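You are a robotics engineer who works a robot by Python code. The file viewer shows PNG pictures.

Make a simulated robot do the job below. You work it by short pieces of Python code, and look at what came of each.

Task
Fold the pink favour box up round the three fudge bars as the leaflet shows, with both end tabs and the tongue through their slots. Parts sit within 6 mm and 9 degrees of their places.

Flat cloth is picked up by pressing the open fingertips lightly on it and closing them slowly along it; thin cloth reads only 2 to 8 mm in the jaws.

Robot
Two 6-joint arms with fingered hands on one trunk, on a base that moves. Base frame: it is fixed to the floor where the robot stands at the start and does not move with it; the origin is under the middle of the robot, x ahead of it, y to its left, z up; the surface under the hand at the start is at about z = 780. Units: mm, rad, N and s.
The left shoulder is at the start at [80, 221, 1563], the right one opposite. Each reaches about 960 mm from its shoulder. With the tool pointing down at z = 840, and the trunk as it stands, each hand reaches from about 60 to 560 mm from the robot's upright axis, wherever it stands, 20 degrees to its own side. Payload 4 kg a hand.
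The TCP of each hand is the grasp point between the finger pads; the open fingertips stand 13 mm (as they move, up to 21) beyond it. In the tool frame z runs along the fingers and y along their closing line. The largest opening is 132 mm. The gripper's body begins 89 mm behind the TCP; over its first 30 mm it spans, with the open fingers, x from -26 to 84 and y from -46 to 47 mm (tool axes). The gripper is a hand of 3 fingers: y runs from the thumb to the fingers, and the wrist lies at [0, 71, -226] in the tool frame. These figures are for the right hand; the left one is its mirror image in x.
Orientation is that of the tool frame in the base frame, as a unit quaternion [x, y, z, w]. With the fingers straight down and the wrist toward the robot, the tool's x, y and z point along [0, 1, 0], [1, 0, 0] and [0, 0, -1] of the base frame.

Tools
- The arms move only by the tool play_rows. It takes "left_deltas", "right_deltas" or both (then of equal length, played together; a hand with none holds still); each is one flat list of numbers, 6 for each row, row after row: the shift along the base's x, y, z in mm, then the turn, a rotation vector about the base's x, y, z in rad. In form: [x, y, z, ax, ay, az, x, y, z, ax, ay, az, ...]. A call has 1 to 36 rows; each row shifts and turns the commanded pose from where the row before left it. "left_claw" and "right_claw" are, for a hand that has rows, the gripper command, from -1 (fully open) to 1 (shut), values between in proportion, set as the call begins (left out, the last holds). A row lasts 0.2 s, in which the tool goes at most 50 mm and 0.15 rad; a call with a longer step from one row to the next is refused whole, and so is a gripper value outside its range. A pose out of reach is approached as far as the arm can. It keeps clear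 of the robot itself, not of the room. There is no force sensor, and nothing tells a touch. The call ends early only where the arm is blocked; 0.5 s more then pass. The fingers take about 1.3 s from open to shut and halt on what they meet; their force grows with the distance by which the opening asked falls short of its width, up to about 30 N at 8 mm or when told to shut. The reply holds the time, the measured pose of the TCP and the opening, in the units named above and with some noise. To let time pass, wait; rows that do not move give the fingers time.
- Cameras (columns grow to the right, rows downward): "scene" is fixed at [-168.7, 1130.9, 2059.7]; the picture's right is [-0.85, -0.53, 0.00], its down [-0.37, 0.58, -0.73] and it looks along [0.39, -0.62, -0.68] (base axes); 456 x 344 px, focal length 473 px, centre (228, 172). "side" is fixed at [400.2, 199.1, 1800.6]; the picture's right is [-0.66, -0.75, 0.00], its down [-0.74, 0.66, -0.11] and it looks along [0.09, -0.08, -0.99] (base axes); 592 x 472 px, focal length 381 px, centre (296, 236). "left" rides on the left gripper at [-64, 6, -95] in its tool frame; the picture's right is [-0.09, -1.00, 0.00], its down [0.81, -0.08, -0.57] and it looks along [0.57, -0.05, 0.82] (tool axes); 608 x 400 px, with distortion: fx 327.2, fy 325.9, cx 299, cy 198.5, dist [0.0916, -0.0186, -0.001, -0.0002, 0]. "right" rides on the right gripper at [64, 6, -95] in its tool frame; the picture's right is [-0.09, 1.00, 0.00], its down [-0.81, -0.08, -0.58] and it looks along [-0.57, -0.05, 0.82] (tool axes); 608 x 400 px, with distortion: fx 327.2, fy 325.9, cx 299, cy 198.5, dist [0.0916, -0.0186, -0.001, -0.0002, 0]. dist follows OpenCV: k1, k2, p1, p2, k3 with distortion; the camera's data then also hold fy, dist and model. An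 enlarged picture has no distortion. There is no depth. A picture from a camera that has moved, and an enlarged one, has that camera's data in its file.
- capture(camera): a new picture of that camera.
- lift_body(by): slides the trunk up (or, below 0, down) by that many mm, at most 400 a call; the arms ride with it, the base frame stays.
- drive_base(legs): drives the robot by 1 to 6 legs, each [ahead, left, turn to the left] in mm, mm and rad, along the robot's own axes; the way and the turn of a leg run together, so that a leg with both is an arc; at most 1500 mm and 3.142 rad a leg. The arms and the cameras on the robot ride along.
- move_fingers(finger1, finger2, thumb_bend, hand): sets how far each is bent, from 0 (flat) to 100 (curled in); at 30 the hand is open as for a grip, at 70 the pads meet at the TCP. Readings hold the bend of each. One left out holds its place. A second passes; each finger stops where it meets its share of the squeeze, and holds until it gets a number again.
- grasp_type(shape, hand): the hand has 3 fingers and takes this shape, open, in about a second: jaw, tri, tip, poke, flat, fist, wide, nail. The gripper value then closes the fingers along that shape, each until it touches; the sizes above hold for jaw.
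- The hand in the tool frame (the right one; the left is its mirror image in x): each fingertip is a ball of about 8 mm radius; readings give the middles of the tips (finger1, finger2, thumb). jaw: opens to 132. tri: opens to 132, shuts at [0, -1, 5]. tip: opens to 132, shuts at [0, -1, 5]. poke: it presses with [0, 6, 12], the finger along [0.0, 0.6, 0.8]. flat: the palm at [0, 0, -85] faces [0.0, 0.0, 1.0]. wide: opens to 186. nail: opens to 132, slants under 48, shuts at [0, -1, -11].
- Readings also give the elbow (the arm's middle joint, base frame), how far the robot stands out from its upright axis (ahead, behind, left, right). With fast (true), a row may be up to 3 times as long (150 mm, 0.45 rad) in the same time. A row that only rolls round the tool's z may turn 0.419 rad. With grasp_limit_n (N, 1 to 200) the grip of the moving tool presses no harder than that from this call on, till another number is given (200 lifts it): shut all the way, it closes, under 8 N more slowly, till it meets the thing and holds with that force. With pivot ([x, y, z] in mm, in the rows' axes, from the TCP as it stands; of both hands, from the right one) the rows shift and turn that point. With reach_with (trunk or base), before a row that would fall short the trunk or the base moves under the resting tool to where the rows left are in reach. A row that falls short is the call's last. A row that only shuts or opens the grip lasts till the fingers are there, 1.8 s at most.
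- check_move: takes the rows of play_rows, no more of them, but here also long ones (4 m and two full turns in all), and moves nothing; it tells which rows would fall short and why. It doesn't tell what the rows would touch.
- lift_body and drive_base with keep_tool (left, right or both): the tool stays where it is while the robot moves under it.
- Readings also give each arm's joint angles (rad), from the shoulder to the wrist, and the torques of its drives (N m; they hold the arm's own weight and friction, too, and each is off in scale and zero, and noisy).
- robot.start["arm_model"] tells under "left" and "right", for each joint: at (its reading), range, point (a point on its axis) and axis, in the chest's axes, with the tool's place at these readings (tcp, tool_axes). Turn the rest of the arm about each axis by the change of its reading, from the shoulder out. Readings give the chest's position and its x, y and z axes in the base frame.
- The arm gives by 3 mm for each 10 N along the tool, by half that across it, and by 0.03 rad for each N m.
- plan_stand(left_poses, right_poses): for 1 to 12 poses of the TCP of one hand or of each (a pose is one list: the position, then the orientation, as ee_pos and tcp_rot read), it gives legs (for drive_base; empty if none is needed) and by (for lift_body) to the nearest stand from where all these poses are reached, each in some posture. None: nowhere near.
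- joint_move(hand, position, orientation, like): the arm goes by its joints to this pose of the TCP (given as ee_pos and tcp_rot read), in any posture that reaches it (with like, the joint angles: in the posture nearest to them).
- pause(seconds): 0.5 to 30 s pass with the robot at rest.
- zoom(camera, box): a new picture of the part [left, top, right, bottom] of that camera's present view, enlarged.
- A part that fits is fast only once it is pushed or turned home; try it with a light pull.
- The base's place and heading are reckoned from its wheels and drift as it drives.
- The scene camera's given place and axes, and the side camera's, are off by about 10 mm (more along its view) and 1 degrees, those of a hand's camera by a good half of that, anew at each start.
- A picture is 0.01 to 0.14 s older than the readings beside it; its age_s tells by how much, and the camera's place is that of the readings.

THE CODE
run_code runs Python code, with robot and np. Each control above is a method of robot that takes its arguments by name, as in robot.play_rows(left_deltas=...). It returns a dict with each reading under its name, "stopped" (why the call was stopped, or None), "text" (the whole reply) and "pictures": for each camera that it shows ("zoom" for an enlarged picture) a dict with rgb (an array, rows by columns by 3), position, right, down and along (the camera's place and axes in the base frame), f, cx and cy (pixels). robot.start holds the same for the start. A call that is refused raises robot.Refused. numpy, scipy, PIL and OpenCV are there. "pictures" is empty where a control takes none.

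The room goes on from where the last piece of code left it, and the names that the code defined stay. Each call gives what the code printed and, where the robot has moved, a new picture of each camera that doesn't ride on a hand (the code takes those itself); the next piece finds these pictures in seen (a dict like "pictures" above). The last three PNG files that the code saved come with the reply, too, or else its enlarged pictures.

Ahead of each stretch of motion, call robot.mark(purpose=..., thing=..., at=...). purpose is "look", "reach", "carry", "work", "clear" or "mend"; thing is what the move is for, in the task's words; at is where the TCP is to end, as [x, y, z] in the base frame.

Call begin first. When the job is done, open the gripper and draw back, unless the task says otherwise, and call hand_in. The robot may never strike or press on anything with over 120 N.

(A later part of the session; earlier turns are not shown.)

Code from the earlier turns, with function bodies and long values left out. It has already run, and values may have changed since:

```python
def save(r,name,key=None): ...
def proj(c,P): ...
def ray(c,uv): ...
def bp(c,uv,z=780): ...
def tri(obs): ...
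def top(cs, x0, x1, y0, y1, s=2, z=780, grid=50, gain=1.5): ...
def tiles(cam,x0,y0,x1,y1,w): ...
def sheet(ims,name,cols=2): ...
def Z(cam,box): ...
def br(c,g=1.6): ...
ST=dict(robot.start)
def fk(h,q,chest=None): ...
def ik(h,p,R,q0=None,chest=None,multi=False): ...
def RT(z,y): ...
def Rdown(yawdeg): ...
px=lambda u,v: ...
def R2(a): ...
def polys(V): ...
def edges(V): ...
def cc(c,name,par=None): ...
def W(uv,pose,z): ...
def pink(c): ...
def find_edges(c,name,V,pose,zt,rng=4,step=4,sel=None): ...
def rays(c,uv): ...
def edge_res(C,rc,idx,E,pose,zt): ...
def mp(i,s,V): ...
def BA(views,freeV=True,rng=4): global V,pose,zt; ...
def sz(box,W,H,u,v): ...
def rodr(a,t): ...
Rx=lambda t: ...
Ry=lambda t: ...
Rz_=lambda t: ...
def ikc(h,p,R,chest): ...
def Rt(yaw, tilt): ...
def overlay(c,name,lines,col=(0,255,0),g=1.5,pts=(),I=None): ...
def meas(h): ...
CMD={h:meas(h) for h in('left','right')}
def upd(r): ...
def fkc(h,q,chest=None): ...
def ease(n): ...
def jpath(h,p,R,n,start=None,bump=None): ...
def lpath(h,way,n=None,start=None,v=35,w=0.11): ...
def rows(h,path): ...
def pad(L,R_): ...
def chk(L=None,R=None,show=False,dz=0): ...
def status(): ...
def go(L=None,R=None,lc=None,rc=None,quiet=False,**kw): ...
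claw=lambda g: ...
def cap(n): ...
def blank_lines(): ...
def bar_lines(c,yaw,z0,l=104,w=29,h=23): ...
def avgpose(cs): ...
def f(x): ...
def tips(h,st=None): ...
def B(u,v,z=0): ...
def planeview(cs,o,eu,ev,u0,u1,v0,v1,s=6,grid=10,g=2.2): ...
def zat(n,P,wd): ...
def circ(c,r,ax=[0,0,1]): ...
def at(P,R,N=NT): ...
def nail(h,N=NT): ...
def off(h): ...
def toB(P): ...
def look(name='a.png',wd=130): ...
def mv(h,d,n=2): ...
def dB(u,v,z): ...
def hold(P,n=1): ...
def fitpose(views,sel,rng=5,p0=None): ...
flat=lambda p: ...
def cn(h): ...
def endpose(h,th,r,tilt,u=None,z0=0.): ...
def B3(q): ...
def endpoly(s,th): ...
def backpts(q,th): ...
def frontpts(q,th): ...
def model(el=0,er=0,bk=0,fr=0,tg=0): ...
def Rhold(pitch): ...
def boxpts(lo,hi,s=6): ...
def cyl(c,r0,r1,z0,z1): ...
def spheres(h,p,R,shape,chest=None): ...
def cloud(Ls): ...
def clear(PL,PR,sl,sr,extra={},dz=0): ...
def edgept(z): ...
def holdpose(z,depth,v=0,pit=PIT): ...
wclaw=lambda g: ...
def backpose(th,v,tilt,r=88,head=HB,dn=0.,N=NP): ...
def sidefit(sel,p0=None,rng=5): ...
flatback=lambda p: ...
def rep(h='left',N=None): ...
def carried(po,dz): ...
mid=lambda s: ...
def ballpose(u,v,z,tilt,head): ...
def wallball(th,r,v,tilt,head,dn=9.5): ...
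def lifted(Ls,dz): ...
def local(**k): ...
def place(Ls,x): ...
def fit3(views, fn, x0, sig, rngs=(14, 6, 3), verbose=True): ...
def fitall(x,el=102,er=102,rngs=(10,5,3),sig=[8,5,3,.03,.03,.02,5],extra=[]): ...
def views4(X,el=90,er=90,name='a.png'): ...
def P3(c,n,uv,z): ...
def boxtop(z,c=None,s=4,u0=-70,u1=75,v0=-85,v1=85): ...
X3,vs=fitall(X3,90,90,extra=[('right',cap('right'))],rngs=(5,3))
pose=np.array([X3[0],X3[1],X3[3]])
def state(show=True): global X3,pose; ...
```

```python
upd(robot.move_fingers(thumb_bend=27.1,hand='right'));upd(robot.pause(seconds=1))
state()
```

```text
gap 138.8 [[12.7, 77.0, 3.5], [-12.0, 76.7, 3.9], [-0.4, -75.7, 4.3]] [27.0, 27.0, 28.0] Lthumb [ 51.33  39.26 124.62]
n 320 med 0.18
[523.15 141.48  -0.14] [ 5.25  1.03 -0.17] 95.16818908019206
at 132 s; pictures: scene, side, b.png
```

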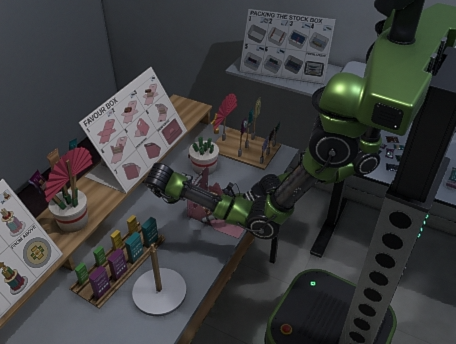

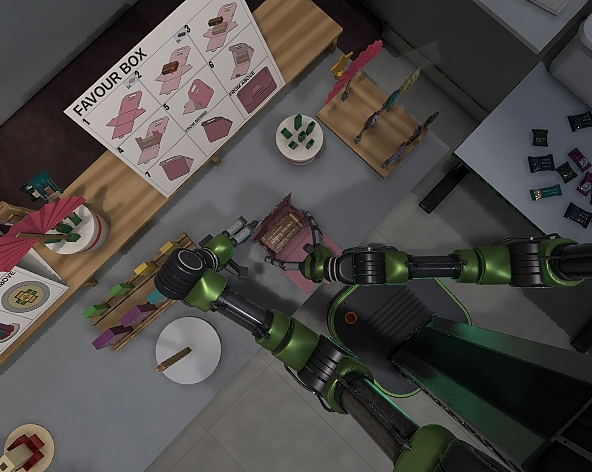

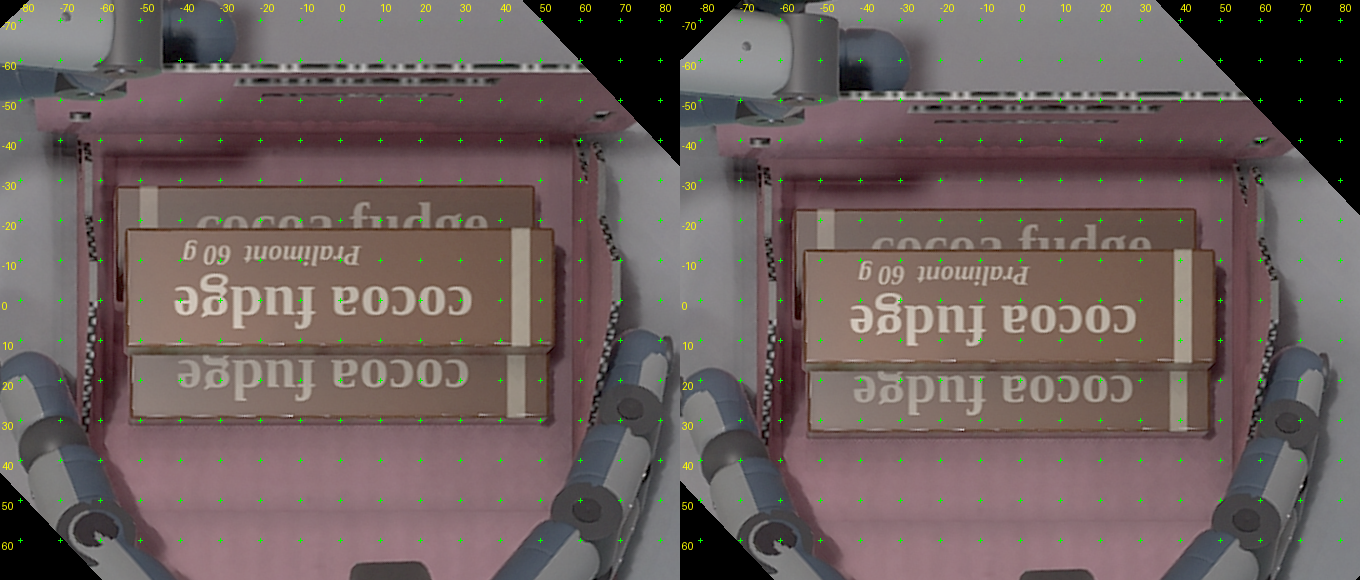

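```python
upd(robot.move_fingers(thumb_bend=26.85,hand='right'));upd(robot.pause(seconds=1))
state(False)
def tabs():
    o=[]
    for s in(1,-1):
        c=zat('side',B(35,s*64,50),30)
        o.append(planeview(cc(c,'side'),B(0,0,50),-dB(0,1,0),-dB(1,0,0),-s*64-22,-s*64+22,-58,-12,s=13,grid=5,g=1.7))
    return o
sheet(tabs(),'b.png')
```

```text
gap 144.6 [[12.7, 77.0, 3.5], [-12.0, 76.7, 3.9], [0.0, -81.9, 1.9]] [27.0, 27.0, 24.0] Lthumb [ 51.25  39.29 124.72]
n 307 med 0.19
[522.94 141.71   0.15] [ 5.32  1.05 -0.3 ] 95.23159490040982
at 134 s; pictures: scene, side, b.png
```

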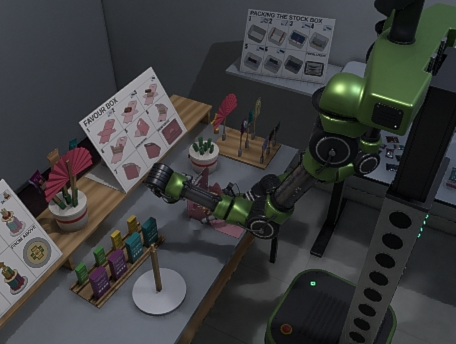

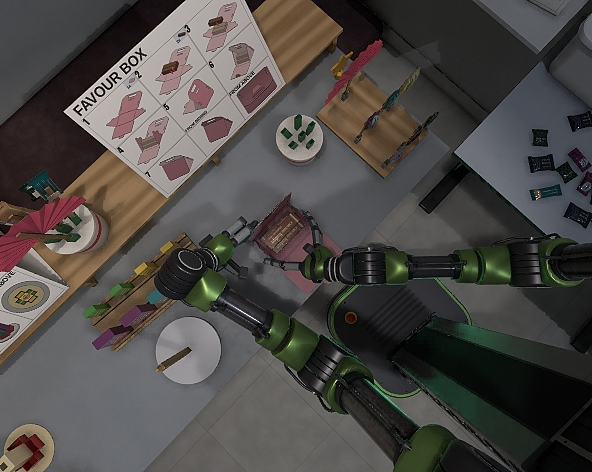

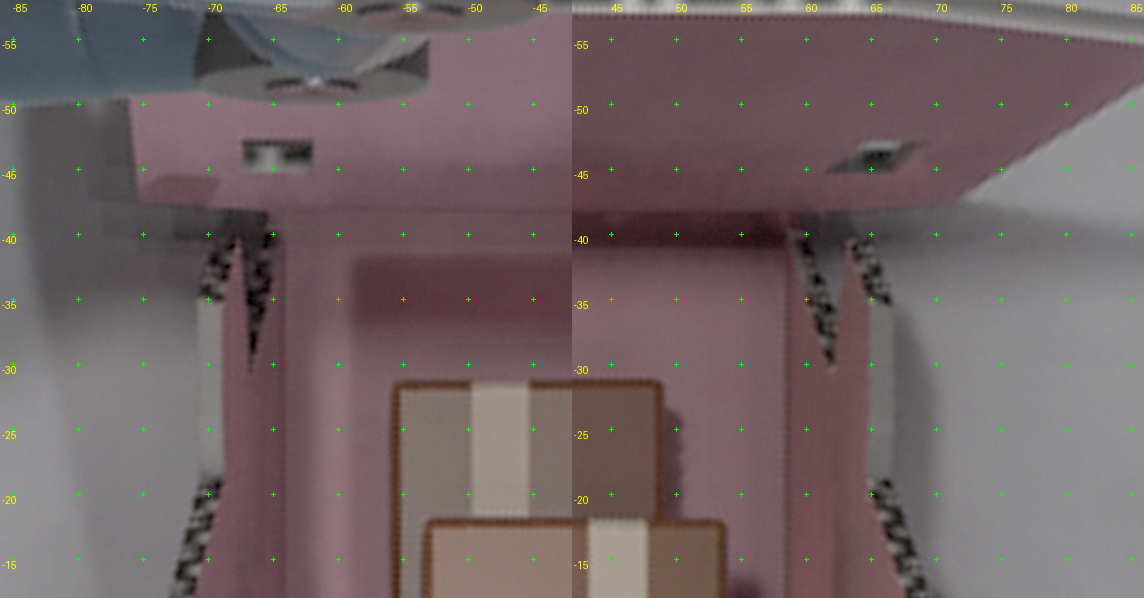

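```python
upd(robot.move_fingers(thumb_bend=28.9,hand='right'));upd(robot.pause(seconds=1))
state(False);sheet(tabs(),'b.png')
```

```text
gap 139.3 [[12.7, 77.0, 3.5], [-12.0, 76.7, 3.9], [-0.1, -76.8, 4.1]] [27.0, 27.0, 28.0] Lthumb [ 51.58  38.98 124.72]
n 317 med 0.19
[523.15 141.52  -0.19] [ 5.28  1.   -0.1 ] 95.14751754611049
at 137 s; pictures: scene, side, b.png
```

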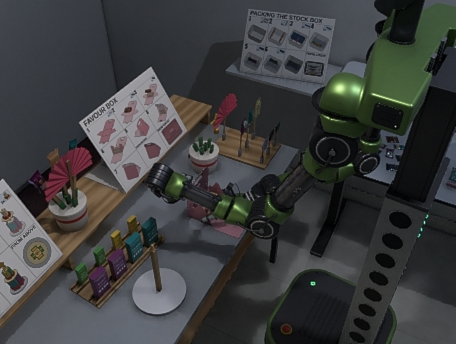

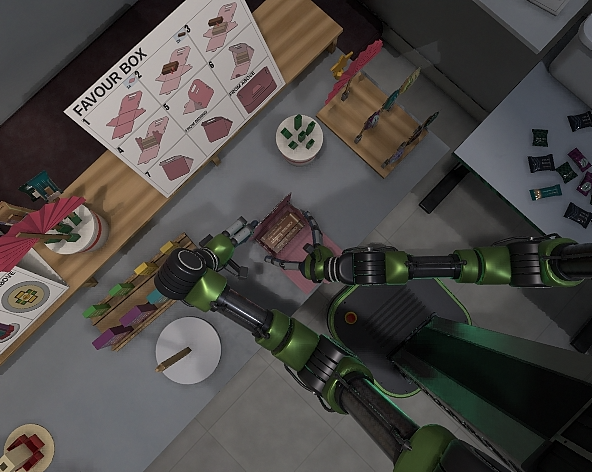

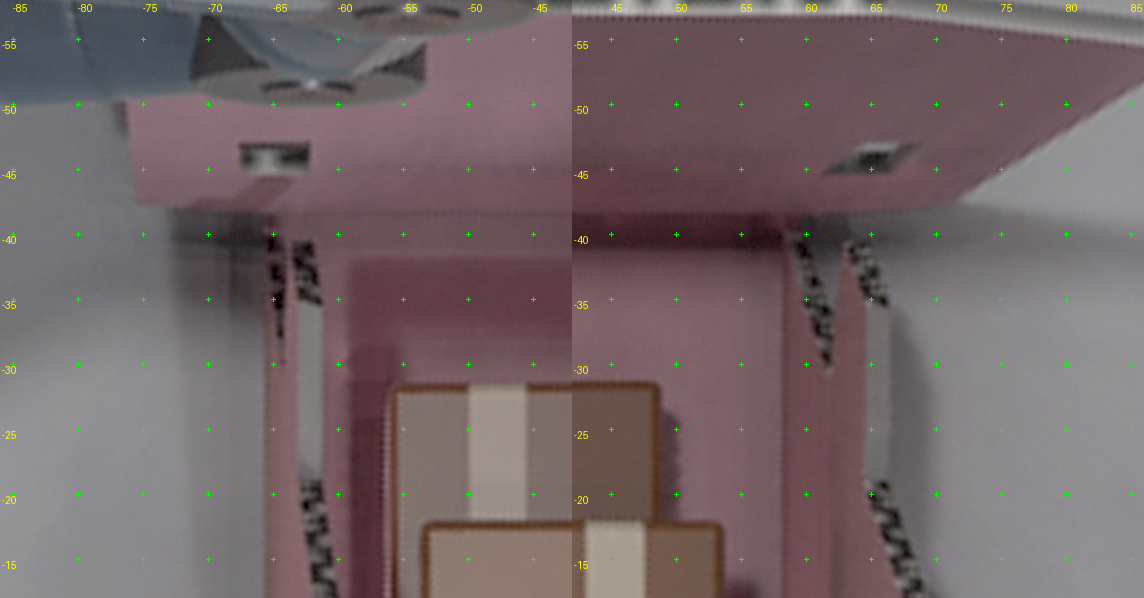

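```python
upd(robot.move_fingers(finger1=25.5,finger2=25.5,hand='right'));upd(robot.pause(seconds=1))
state(False);sheet(tabs(),'b.png')
```

```text
gap 141.1 [[12.5, 78.0, 2.6], [-12.3, 80.1, 3.1], [-0.1, -76.8, 4.1]] [25.0, 25.0, 28.0] Lthumb [ 51.26  39.23 124.72]
n 321 med 0.18
[523.06 141.47  -0.04] [ 5.26  1.06 -0.28] 95.2046782149572
at 138 s; pictures: scene, side, b.png
```

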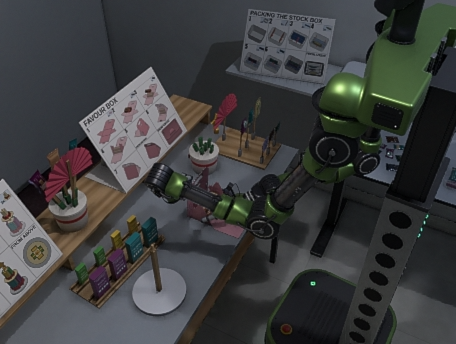

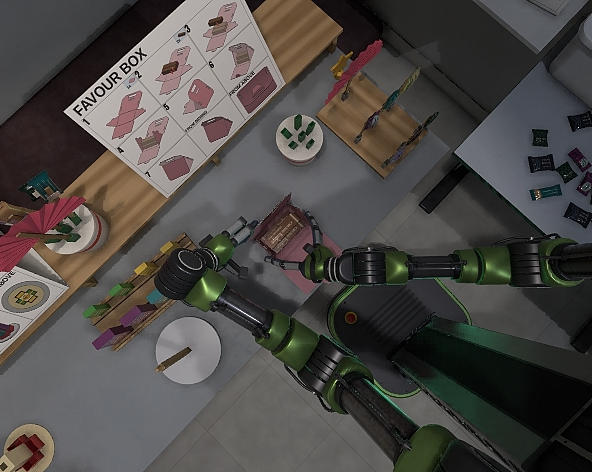

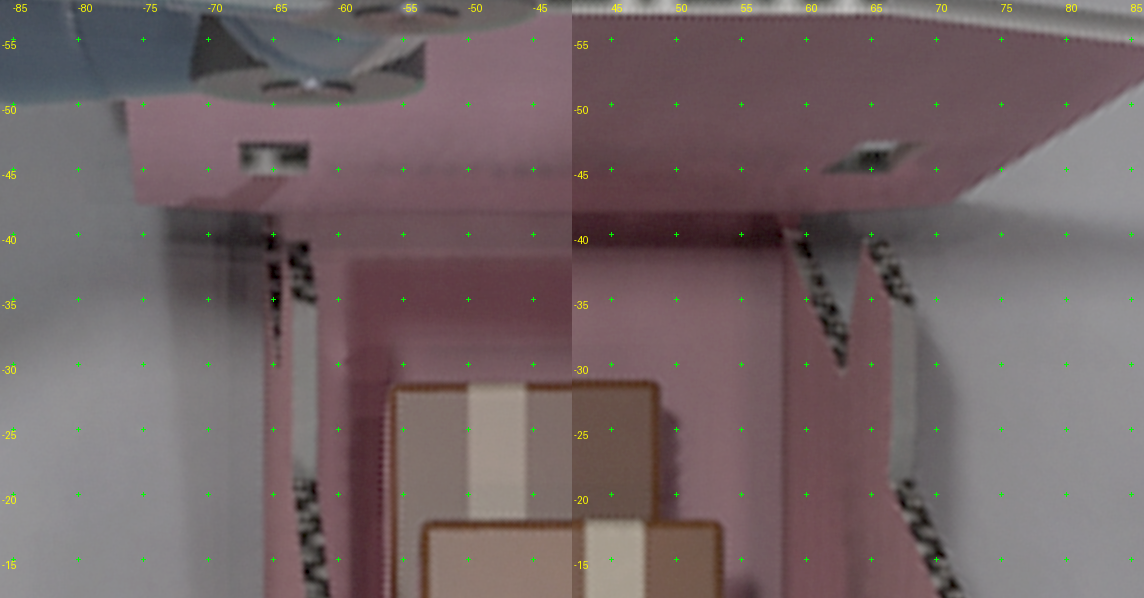

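```python
def swing(dth,n,dr=0.,dv=0.):
    p,R=CMD['left'];b=toB(p+R@NB2);r=np.hypot(b[0]-49.1,b[2]-1);a=np.arctan2(b[2]-1,b[0]-49.1);o=[]
    for s in ease(n):
        aa=a+np.radians(dth)*s;rr=r+dr*s;o.append(at(B(49.1+rr*np.cos(aa),b[1]+dv*s,1+rr*np.sin(aa)),R,NB2))
    return o
NB2=np.array([0,-26.8,7.6])
chk(L=swing(24,8,-8))
robot.mark(purpose='work',thing='handle wall onto the end tabs',at=[float(v) for v in swing(3.5,2)[-1][0]])
go(hold(swing(3.5,3,-1),2),hold(mv('right',dB(0,1.4,0),2)),quiet=True)
X3[6]+=3.5
state(False);sheet(tabs()+[br(zat('left',B(38,64,50),170),2),br(zat('left',B(38,-64,50),130),2)],'b.png')
```

```text
left 8 max step 8.4 0.0 D 562
  qmin [ 0.27  0.21  0.    1.56  0.45 -1.95 -1.62] qmax [ 0.28  0.33  0.    1.69  0.45 -1.94 -1.6 ]
every row is in reach
left fingertips at the last pose, as now bent (base frame): [[507.0, 223.0, 915.0], [531.0, 226.0, 914.0], [522.0, 180.0, 887.0]]
gap 141.8 [[12.5, 78.0, 2.6], [-12.3, 80.1, 3.1], [-0.1, -76.8, 4.1]] [25.0, 25.0, 28.0] Lthumb [ 43.04  37.74 122.92]
n 280 med 0.18
[523.16 141.65   0.3 ] [ 5.37  0.88 -0.38] 98.90479747295976
at 140 s; pictures: scene, side, b.png
```

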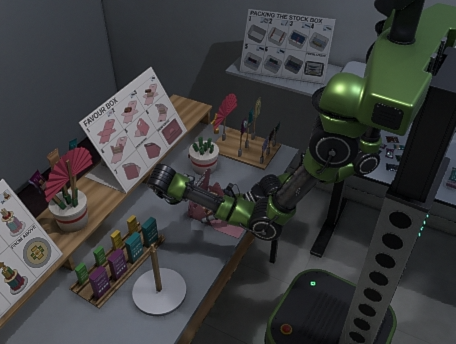

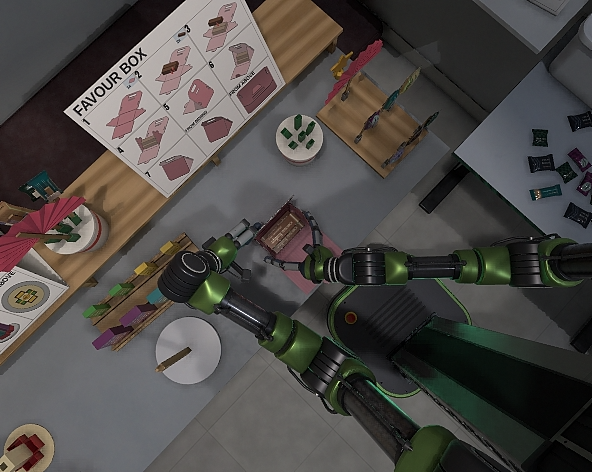

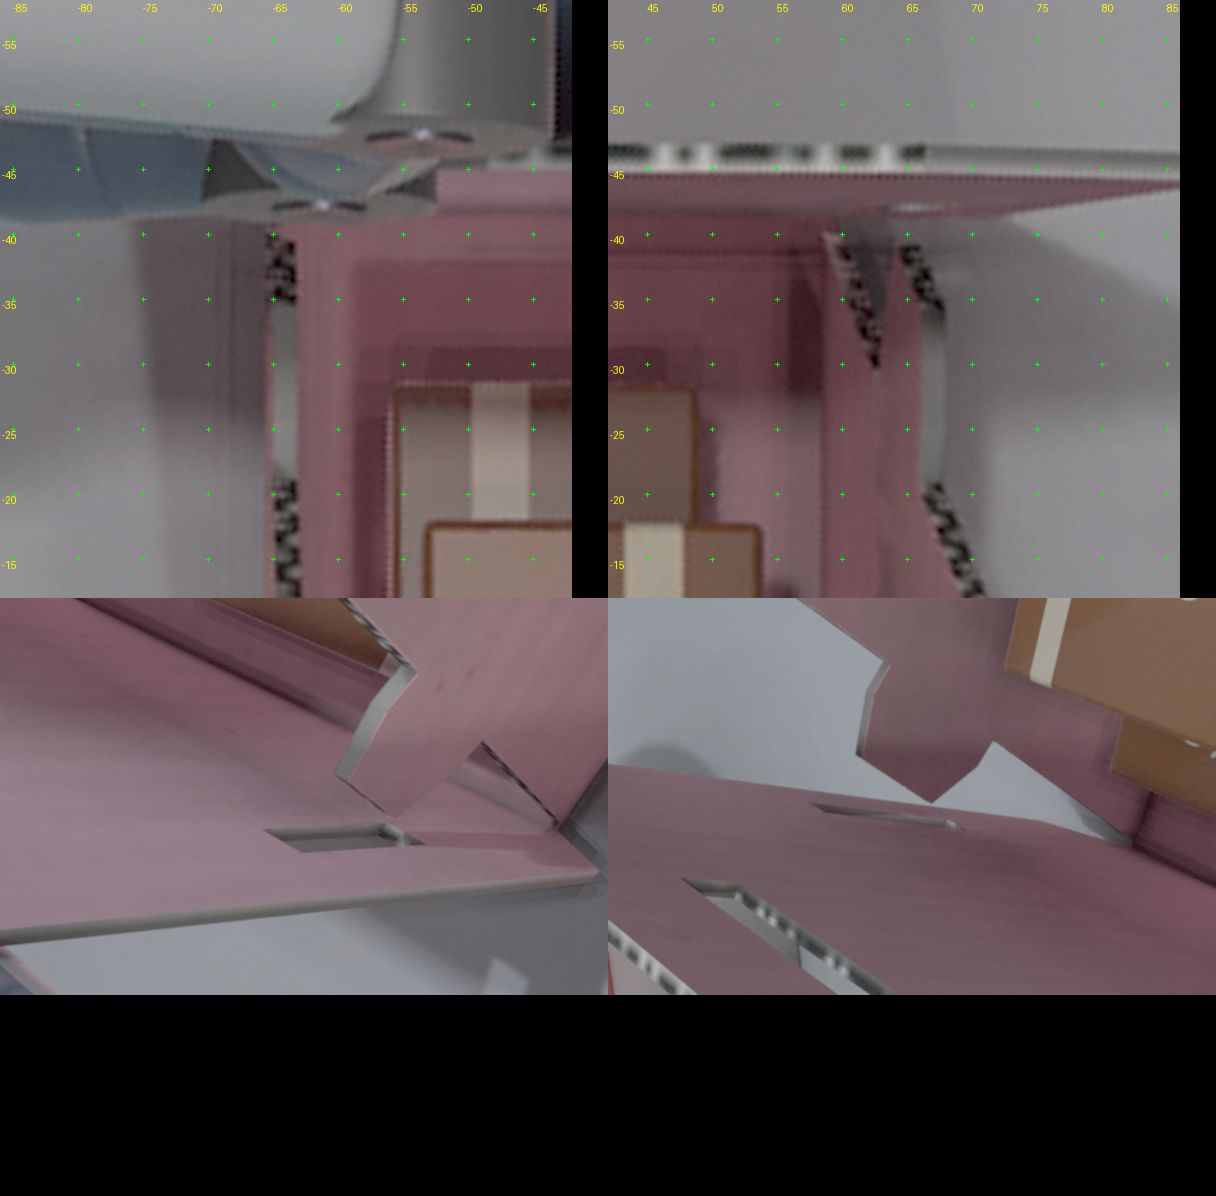

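```python
robot.mark(purpose='work',thing='handle wall onto the end tabs',at=[float(v) for v in swing(9,2)[-1][0]])
go(hold(swing(9,5,-3),2),None,quiet=True)
X3[6]+=9
state(False);print(ST['left_joint torques'],off('left'))
sheet(tabs()+[br(zat('left',B(38,64,50),170),2),br(zat('scene',B(30,64,50),40),2)],'b.png')
```

```text
gap 141.8 [[12.5, 78.0, 2.6], [-12.3, 80.1, 3.1], [-0.1, -76.8, 4.1]] [25.0, 25.0, 28.0] Lthumb [ 25.96  37.48 117.92]
n 305 med 0.28
[524.34 141.32   0.01] [ 5.24  0.68 -0.05] 107.56008530784307
[1.98, 13.47, 1.44, 5.44, 0.55, -0.14, 0.46] [ 0.71  0.11 -1.34]
at 141 s; pictures: scene, side, b.png
```

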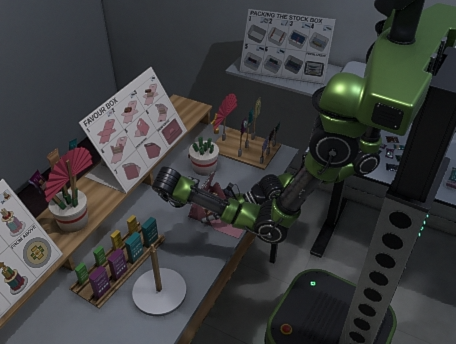

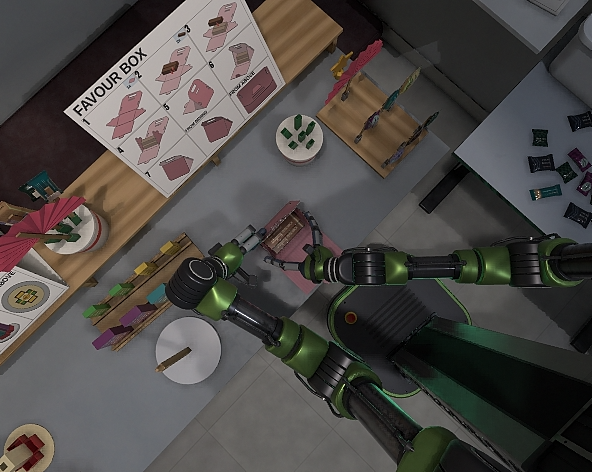

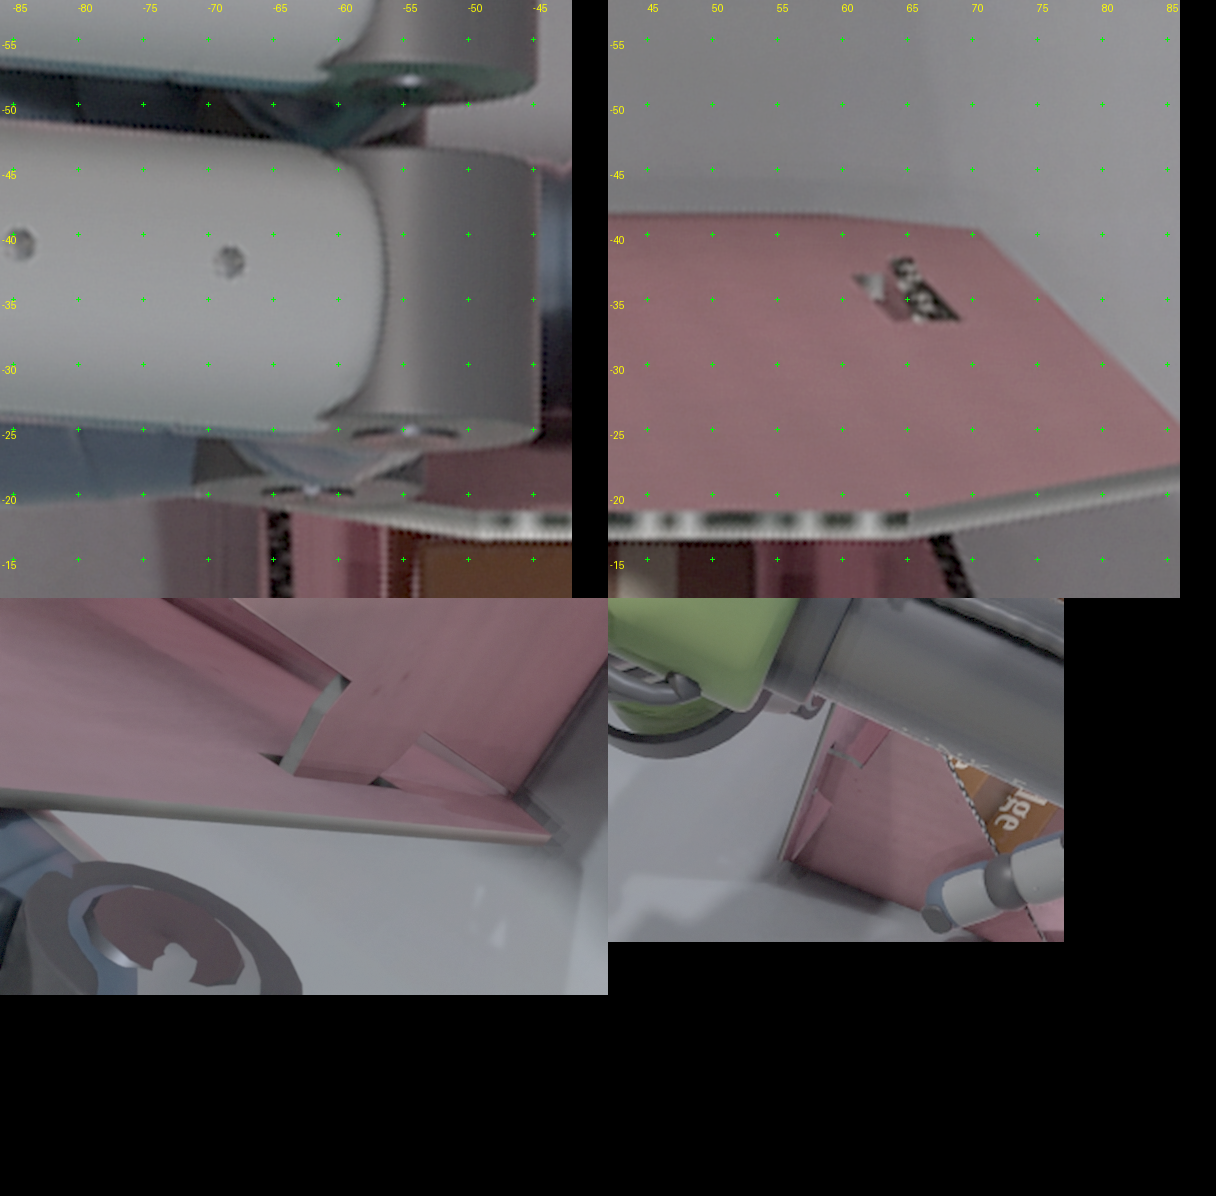

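```python
robot.mark(purpose='work',thing='handle wall onto the end tabs',at=[float(v) for v in swing(9.5,2)[-1][0]])
go(hold(swing(9.5,6,-3),2),None,quiet=True)
X3[6]+=9;X3[0]-=1
state(False);print(ST['left_joint torques'],off('left'),ST['right_joint torques'])
def see(name='b.png'):
    sheet([br(zat('side',B(15,-64,50),40),1.8),br(zat('side',B(0,0,50),110),1.8),br(zat('left',B(20,64,50),200),2),br(zat('scene',B(20,64,50),45),2),br(cap('right'),2.2),br(cap('left'),2)],name)
see()
```

```text
gap 141.8 [[12.5, 78.0, 2.6], [-12.3, 80.1, 3.1], [-0.1, -76.8, 4.1]] [25.0, 25.0, 28.0] Lthumb [  6.66  38.02 109.22]
n 237 med 0.23
[525.25 141.23  -2.53] [5.16 1.78 0.31] 118.43657507301744
[2.03, 12.66, 1.42, 4.83, 0.45, -0.01, 0.38] [ 0.71  0.17 -1.47] [-0.76, 9.37, 0.37, 6.97, -0.4, 1.14, -0.36]
at 143 s; pictures: scene, side, b.png
```

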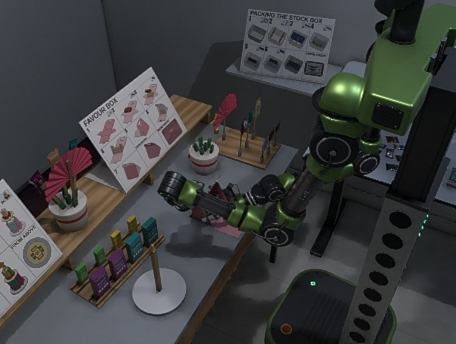

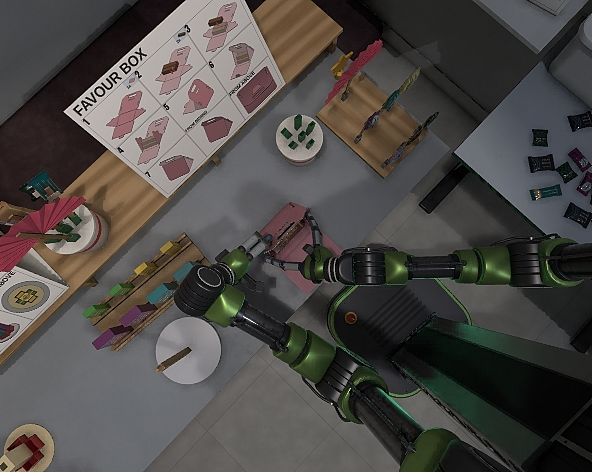

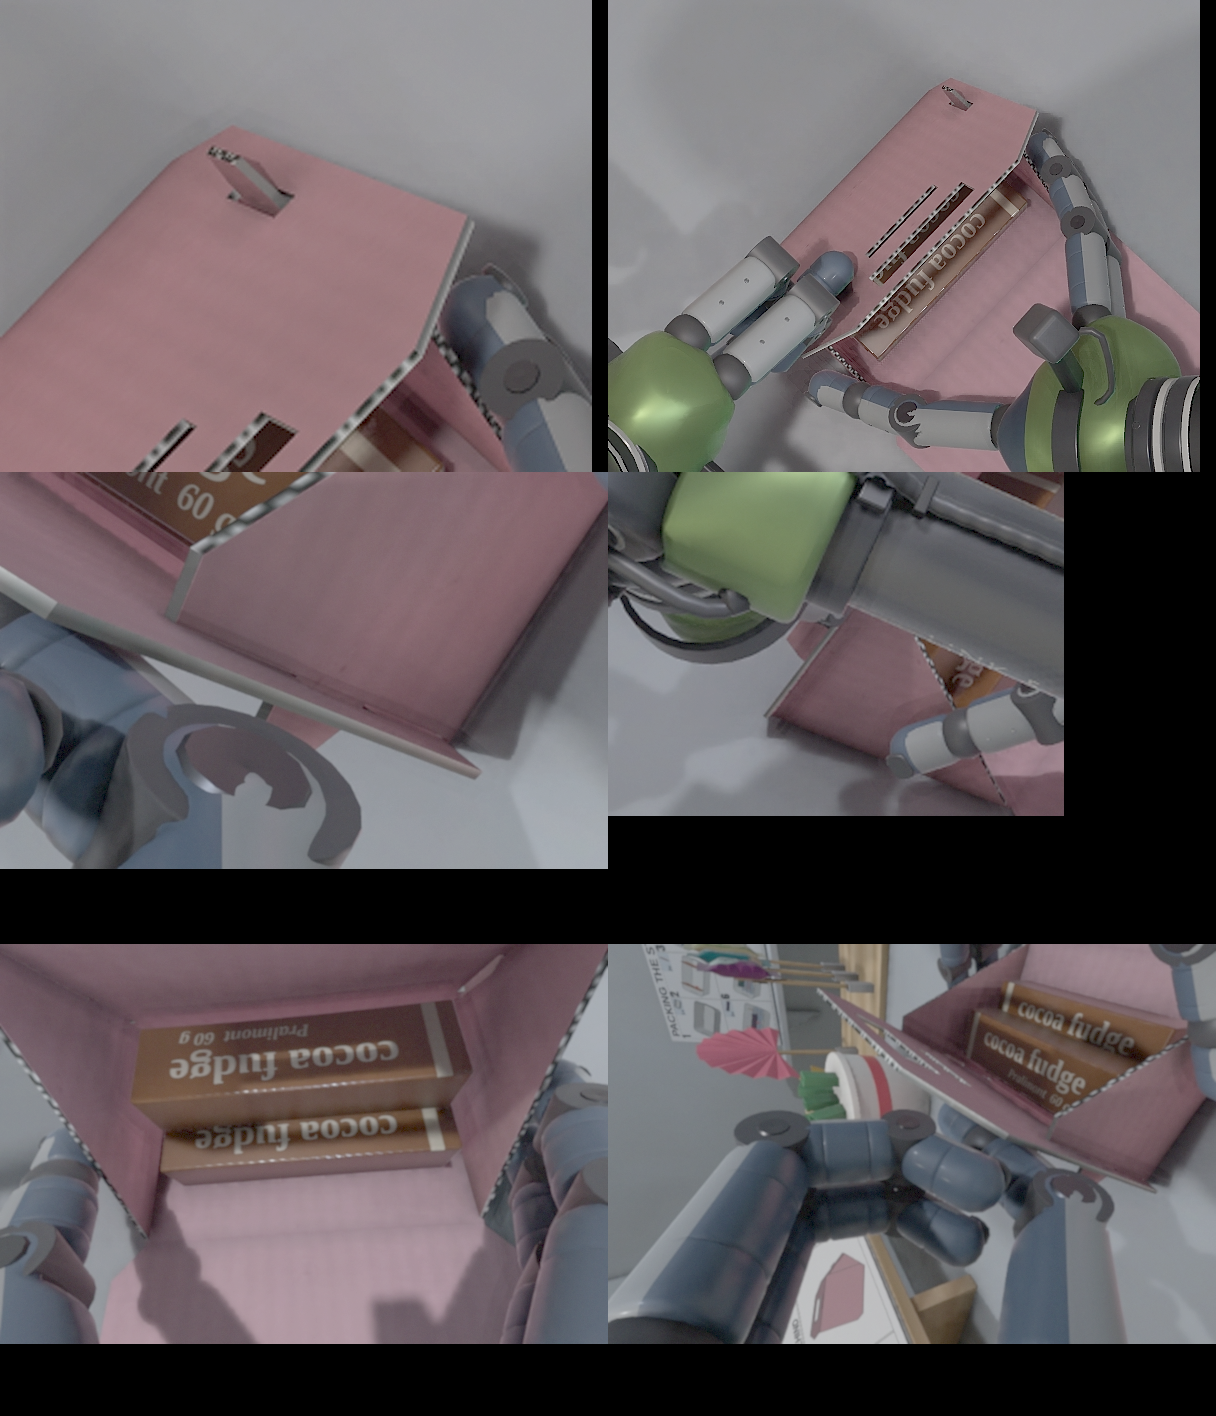

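```python
go(hold(swing(1.8,2),2),None,quiet=True);print(ST['left_joint torques'],off('left'),toB(tips('left')[2]))
s1=zat('side',B(0,0,50),110);l1=zat('left',B(20,64,50),200)
robot.mark(purpose='clear',thing='end flaps of the favour box',at=[float(v) for v in CMD['right'][0]])
go(None,hold([CMD['right']],2),rc=-1,quiet=True)
s2=zat('side',B(0,0,50),110)
robot.mark(purpose='clear',thing='handle wall of the favour box',at=[float(v) for v in swing(-5.5,2)[-1][0]])
go(hold(swing(-5.5,3),3),None,quiet=True);print(ST['left_joint torques'],off('left'),toB(tips('left')[2]))
sheet([br(s1,1.8),br(l1,2),br(s2,1.8),br(zat('side',B(0,0,50),110),1.8),br(zat('left',B(20,64,50),200),2),br(cap('right'),2.2)],'b.png')
```

```text
[2.32, 11.54, 1.79, 4.74, 0.55, -0.5, 0.22] [ 0.22  1.47 -1.03] [  1.84  39.18 108.36]
[2.24, 14.23, 1.71, 5.02, 0.43, -0.11, 0.38] [-0.43  0.72 -0.7 ] [ 11.78  38.23 112.44]
at 147 s; pictures: scene, side, b.png
```

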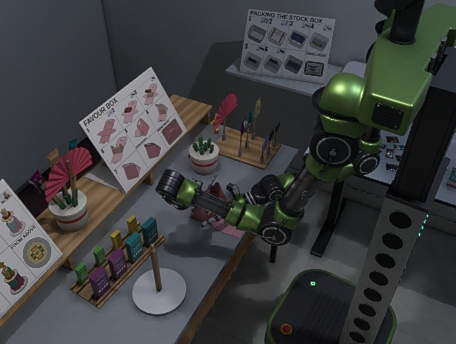

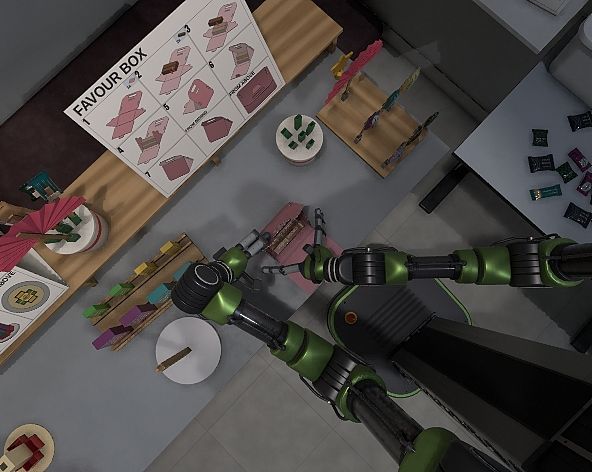

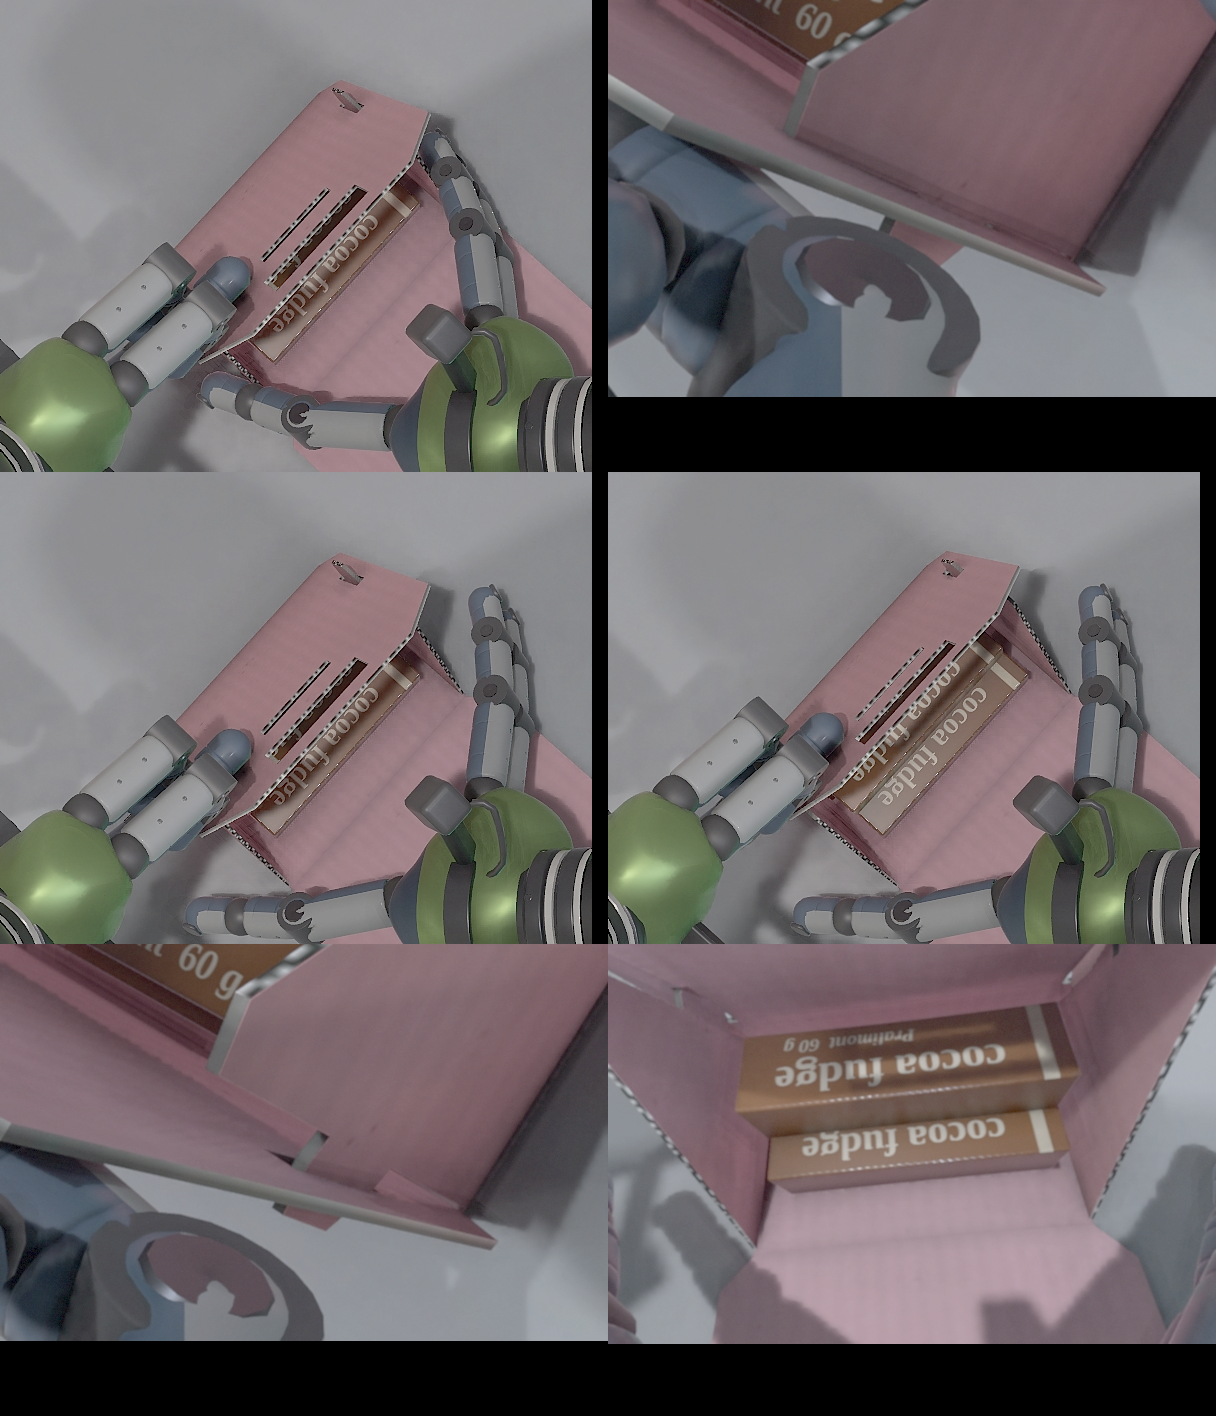

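```python
def wallang(th0):
    vs=[('left',cap('left')),('side',zat('side',B(0,0,60),100)),('side',zat('side',B(-100,0,0),100)),('scene',zat('scene',B(0,30,30),130))]
    fn=lambda x:place(local(el=88,er=88,bk=x[3]),[x[0],x[1],0.3,x[2],0,0])
    X=fit3(vs,lambda x:fn(x)[2:],[pose[0],pose[1],pose[2],th0],[3,3,.02,6],rngs=(6,3));print(X[:2],np.degrees(X[2]).round(2),X[3].round(2));return X
pose=np.array([523.2,141.6,np.radians(5.3)])
wallang(112)
l1=zat('left',B(20,64,50),200)
robot.mark(purpose='work',thing='handle wall, testing its hold',at=[float(v) for v in swing(-3,2)[-1][0]])
go(hold(swing(-3,2),3),None,quiet=True);print(ST['left_joint torques'],off('left'),toB(tips('left')[2]))
wallang(110)
sheet([br(l1,2),br(zat('left',B(20,64,50),200),2),br(zat('side',B(15,-64,50),40),1.8),br(zat('side',B(10,40,110),40),1.8)],'b.png')
```

```text
n 266 med 0.32
[522.44 141.49] 6.68 112.67
[1.86, 14.3, 1.31, 5.57, 0.52, 0.05, 0.44] [-2.43  1.67 -1.07] [ 17.91  38.78 113.74]
n 279 med 0.39
[522.3 141.7] 6.83 109.58
at 148 s; pictures: scene, side, b.png
```

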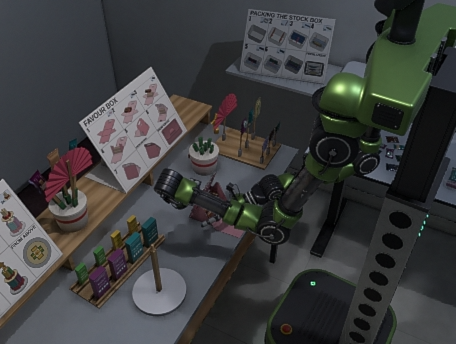

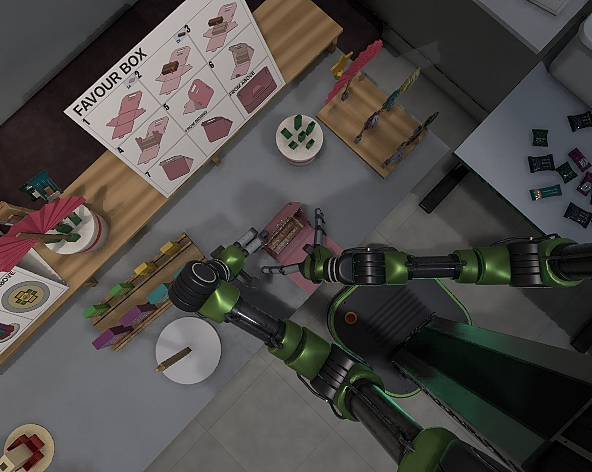

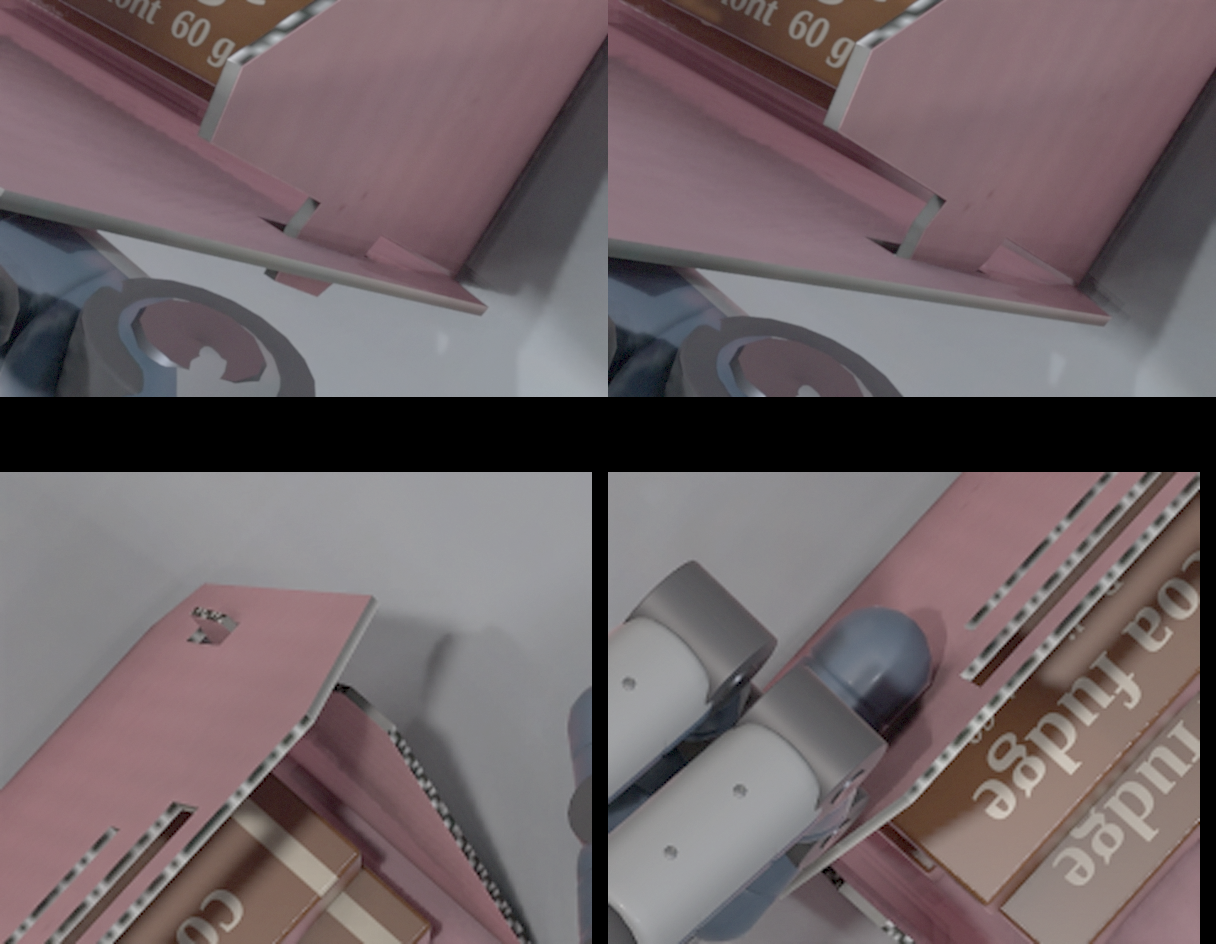

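```python
robot.mark(purpose='work',thing='handle wall onto the end tabs',at=[float(v) for v in swing(7,2)[-1][0]])
go(hold(swing(7.2,4),1),hold([CMD['right']],4),rc=wclaw(125),quiet=True)
print(ST['right_finger_gap'],ST['right_fingertips'],ST['left_fingertips'],toB(tips('left')[2]),ST['left_joint torques'])
def frontfit(rng=5):
    vs=[('right',cap('right')),('side',zat('side',B(-100,0,0),110)),('scene',zat('scene',B(-100,30,0),90)),('left',cap('left'))]
    return fitpose(vs,lambda p:p[0]<-50 and abs(p[1])<77,rng)
po=frontfit();X=wallang(116)
see()
```

```text
132.2 [[11.9, 75.8, 4.4], [-11.8, 76.2, 3.6], [0.0, -72.8, 5.5]] [[-11.9, -21.5, -44.4], [12.4, -21.7, -44.4], [0.8, -26.1, 8.0]] [  6.69  38.92 108.69] [1.75, 12.63, 1.81, 4.51, 0.25, -0.32, 0.45]
fit [521.23 142.13] 7.21 n 75 rms 0.4
n 228 med 0.29
[522.24 141.76] 7.01 115.56
at 150 s; pictures: scene, side, b.png
```

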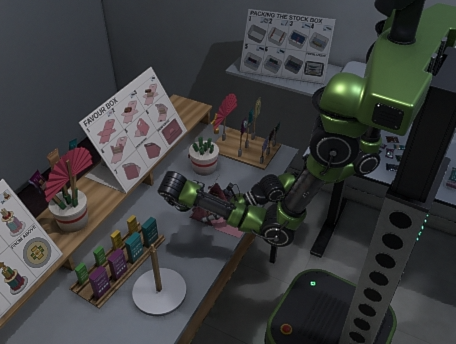

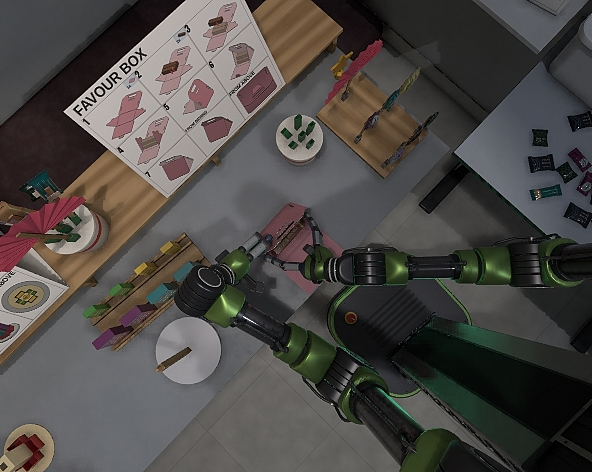

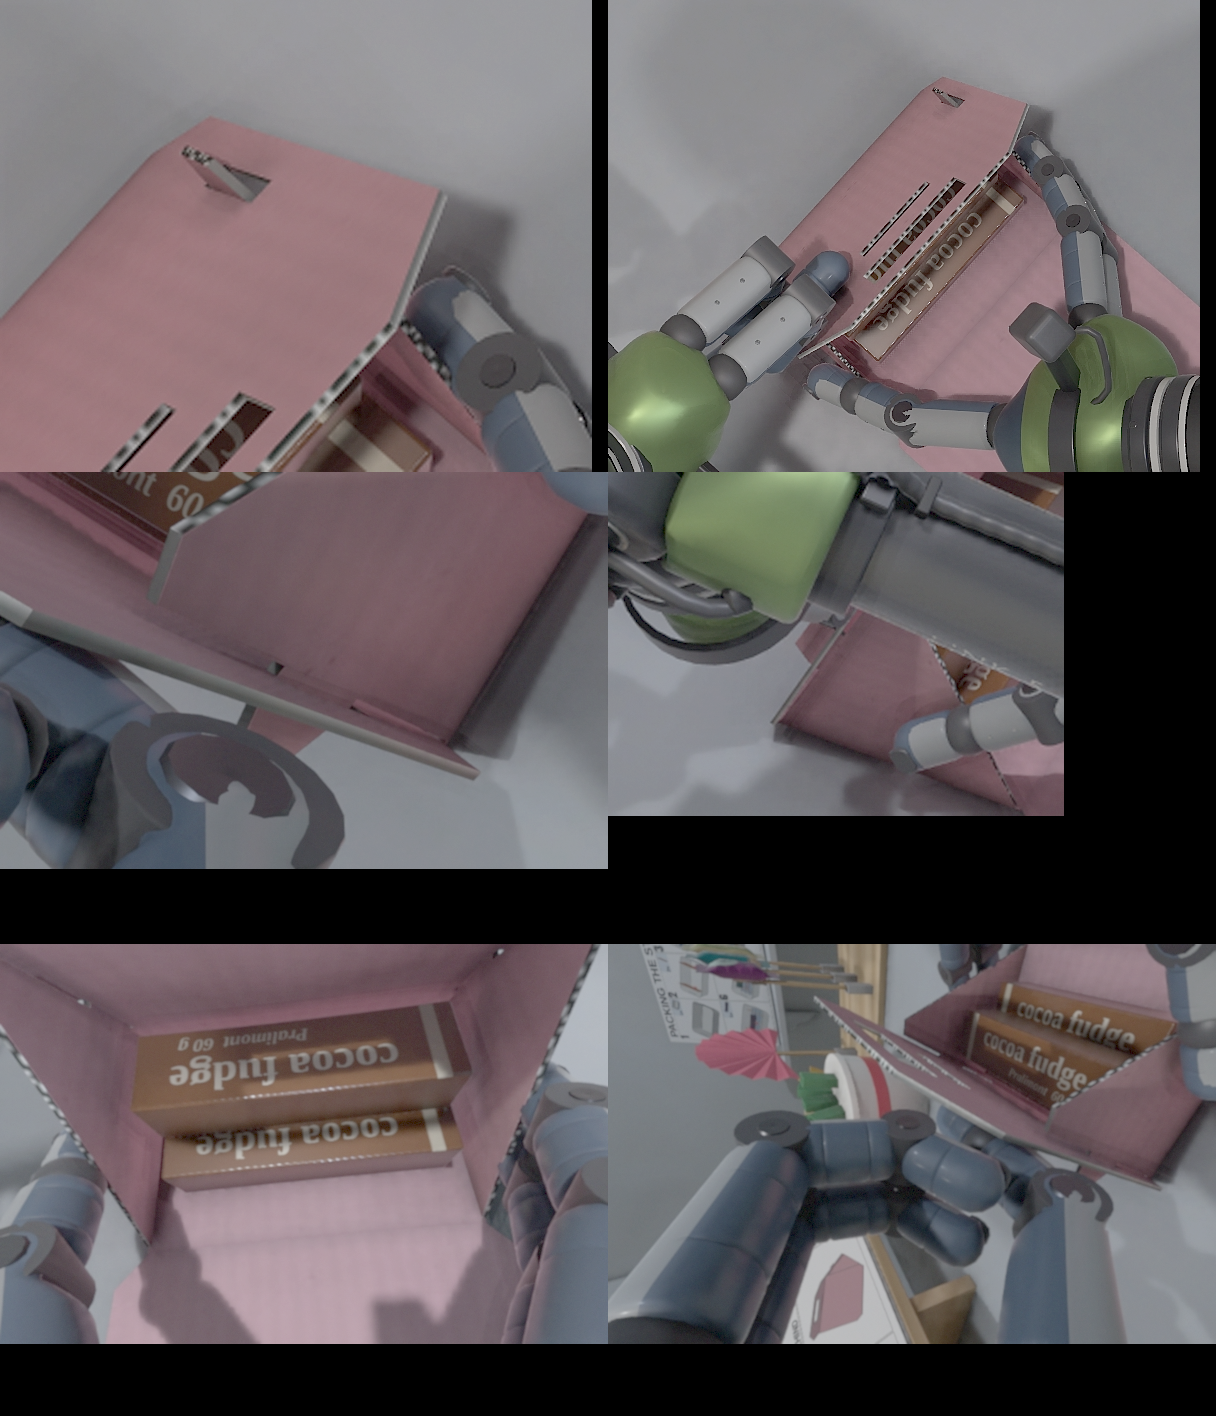

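```python
import inspect
status()
print(pose, np.degrees(pose[2]))
see('a.png')
```

```text
left [525.8 176.9 915.5] err [-0.33  1.97 -2.24] [0.01 0.01 0.07] gap 38.0 q [ 0.29  0.2   0.    1.7   0.45 -1.95 -1.62]
right [499.1 143.2 812.3] err [-1.29  0.5  -2.12] [-0.11  0.04  0.16] gap 132.2 q [-0.87 -0.04  0.    1.57 -0.02 -0.37  1.97]
t 150.1 chest [1.9, 0.8, 1363.7] stopped None
[523.2  141.6    0.09] 5.300000000000001
at 150 s; pictures: a.png
```

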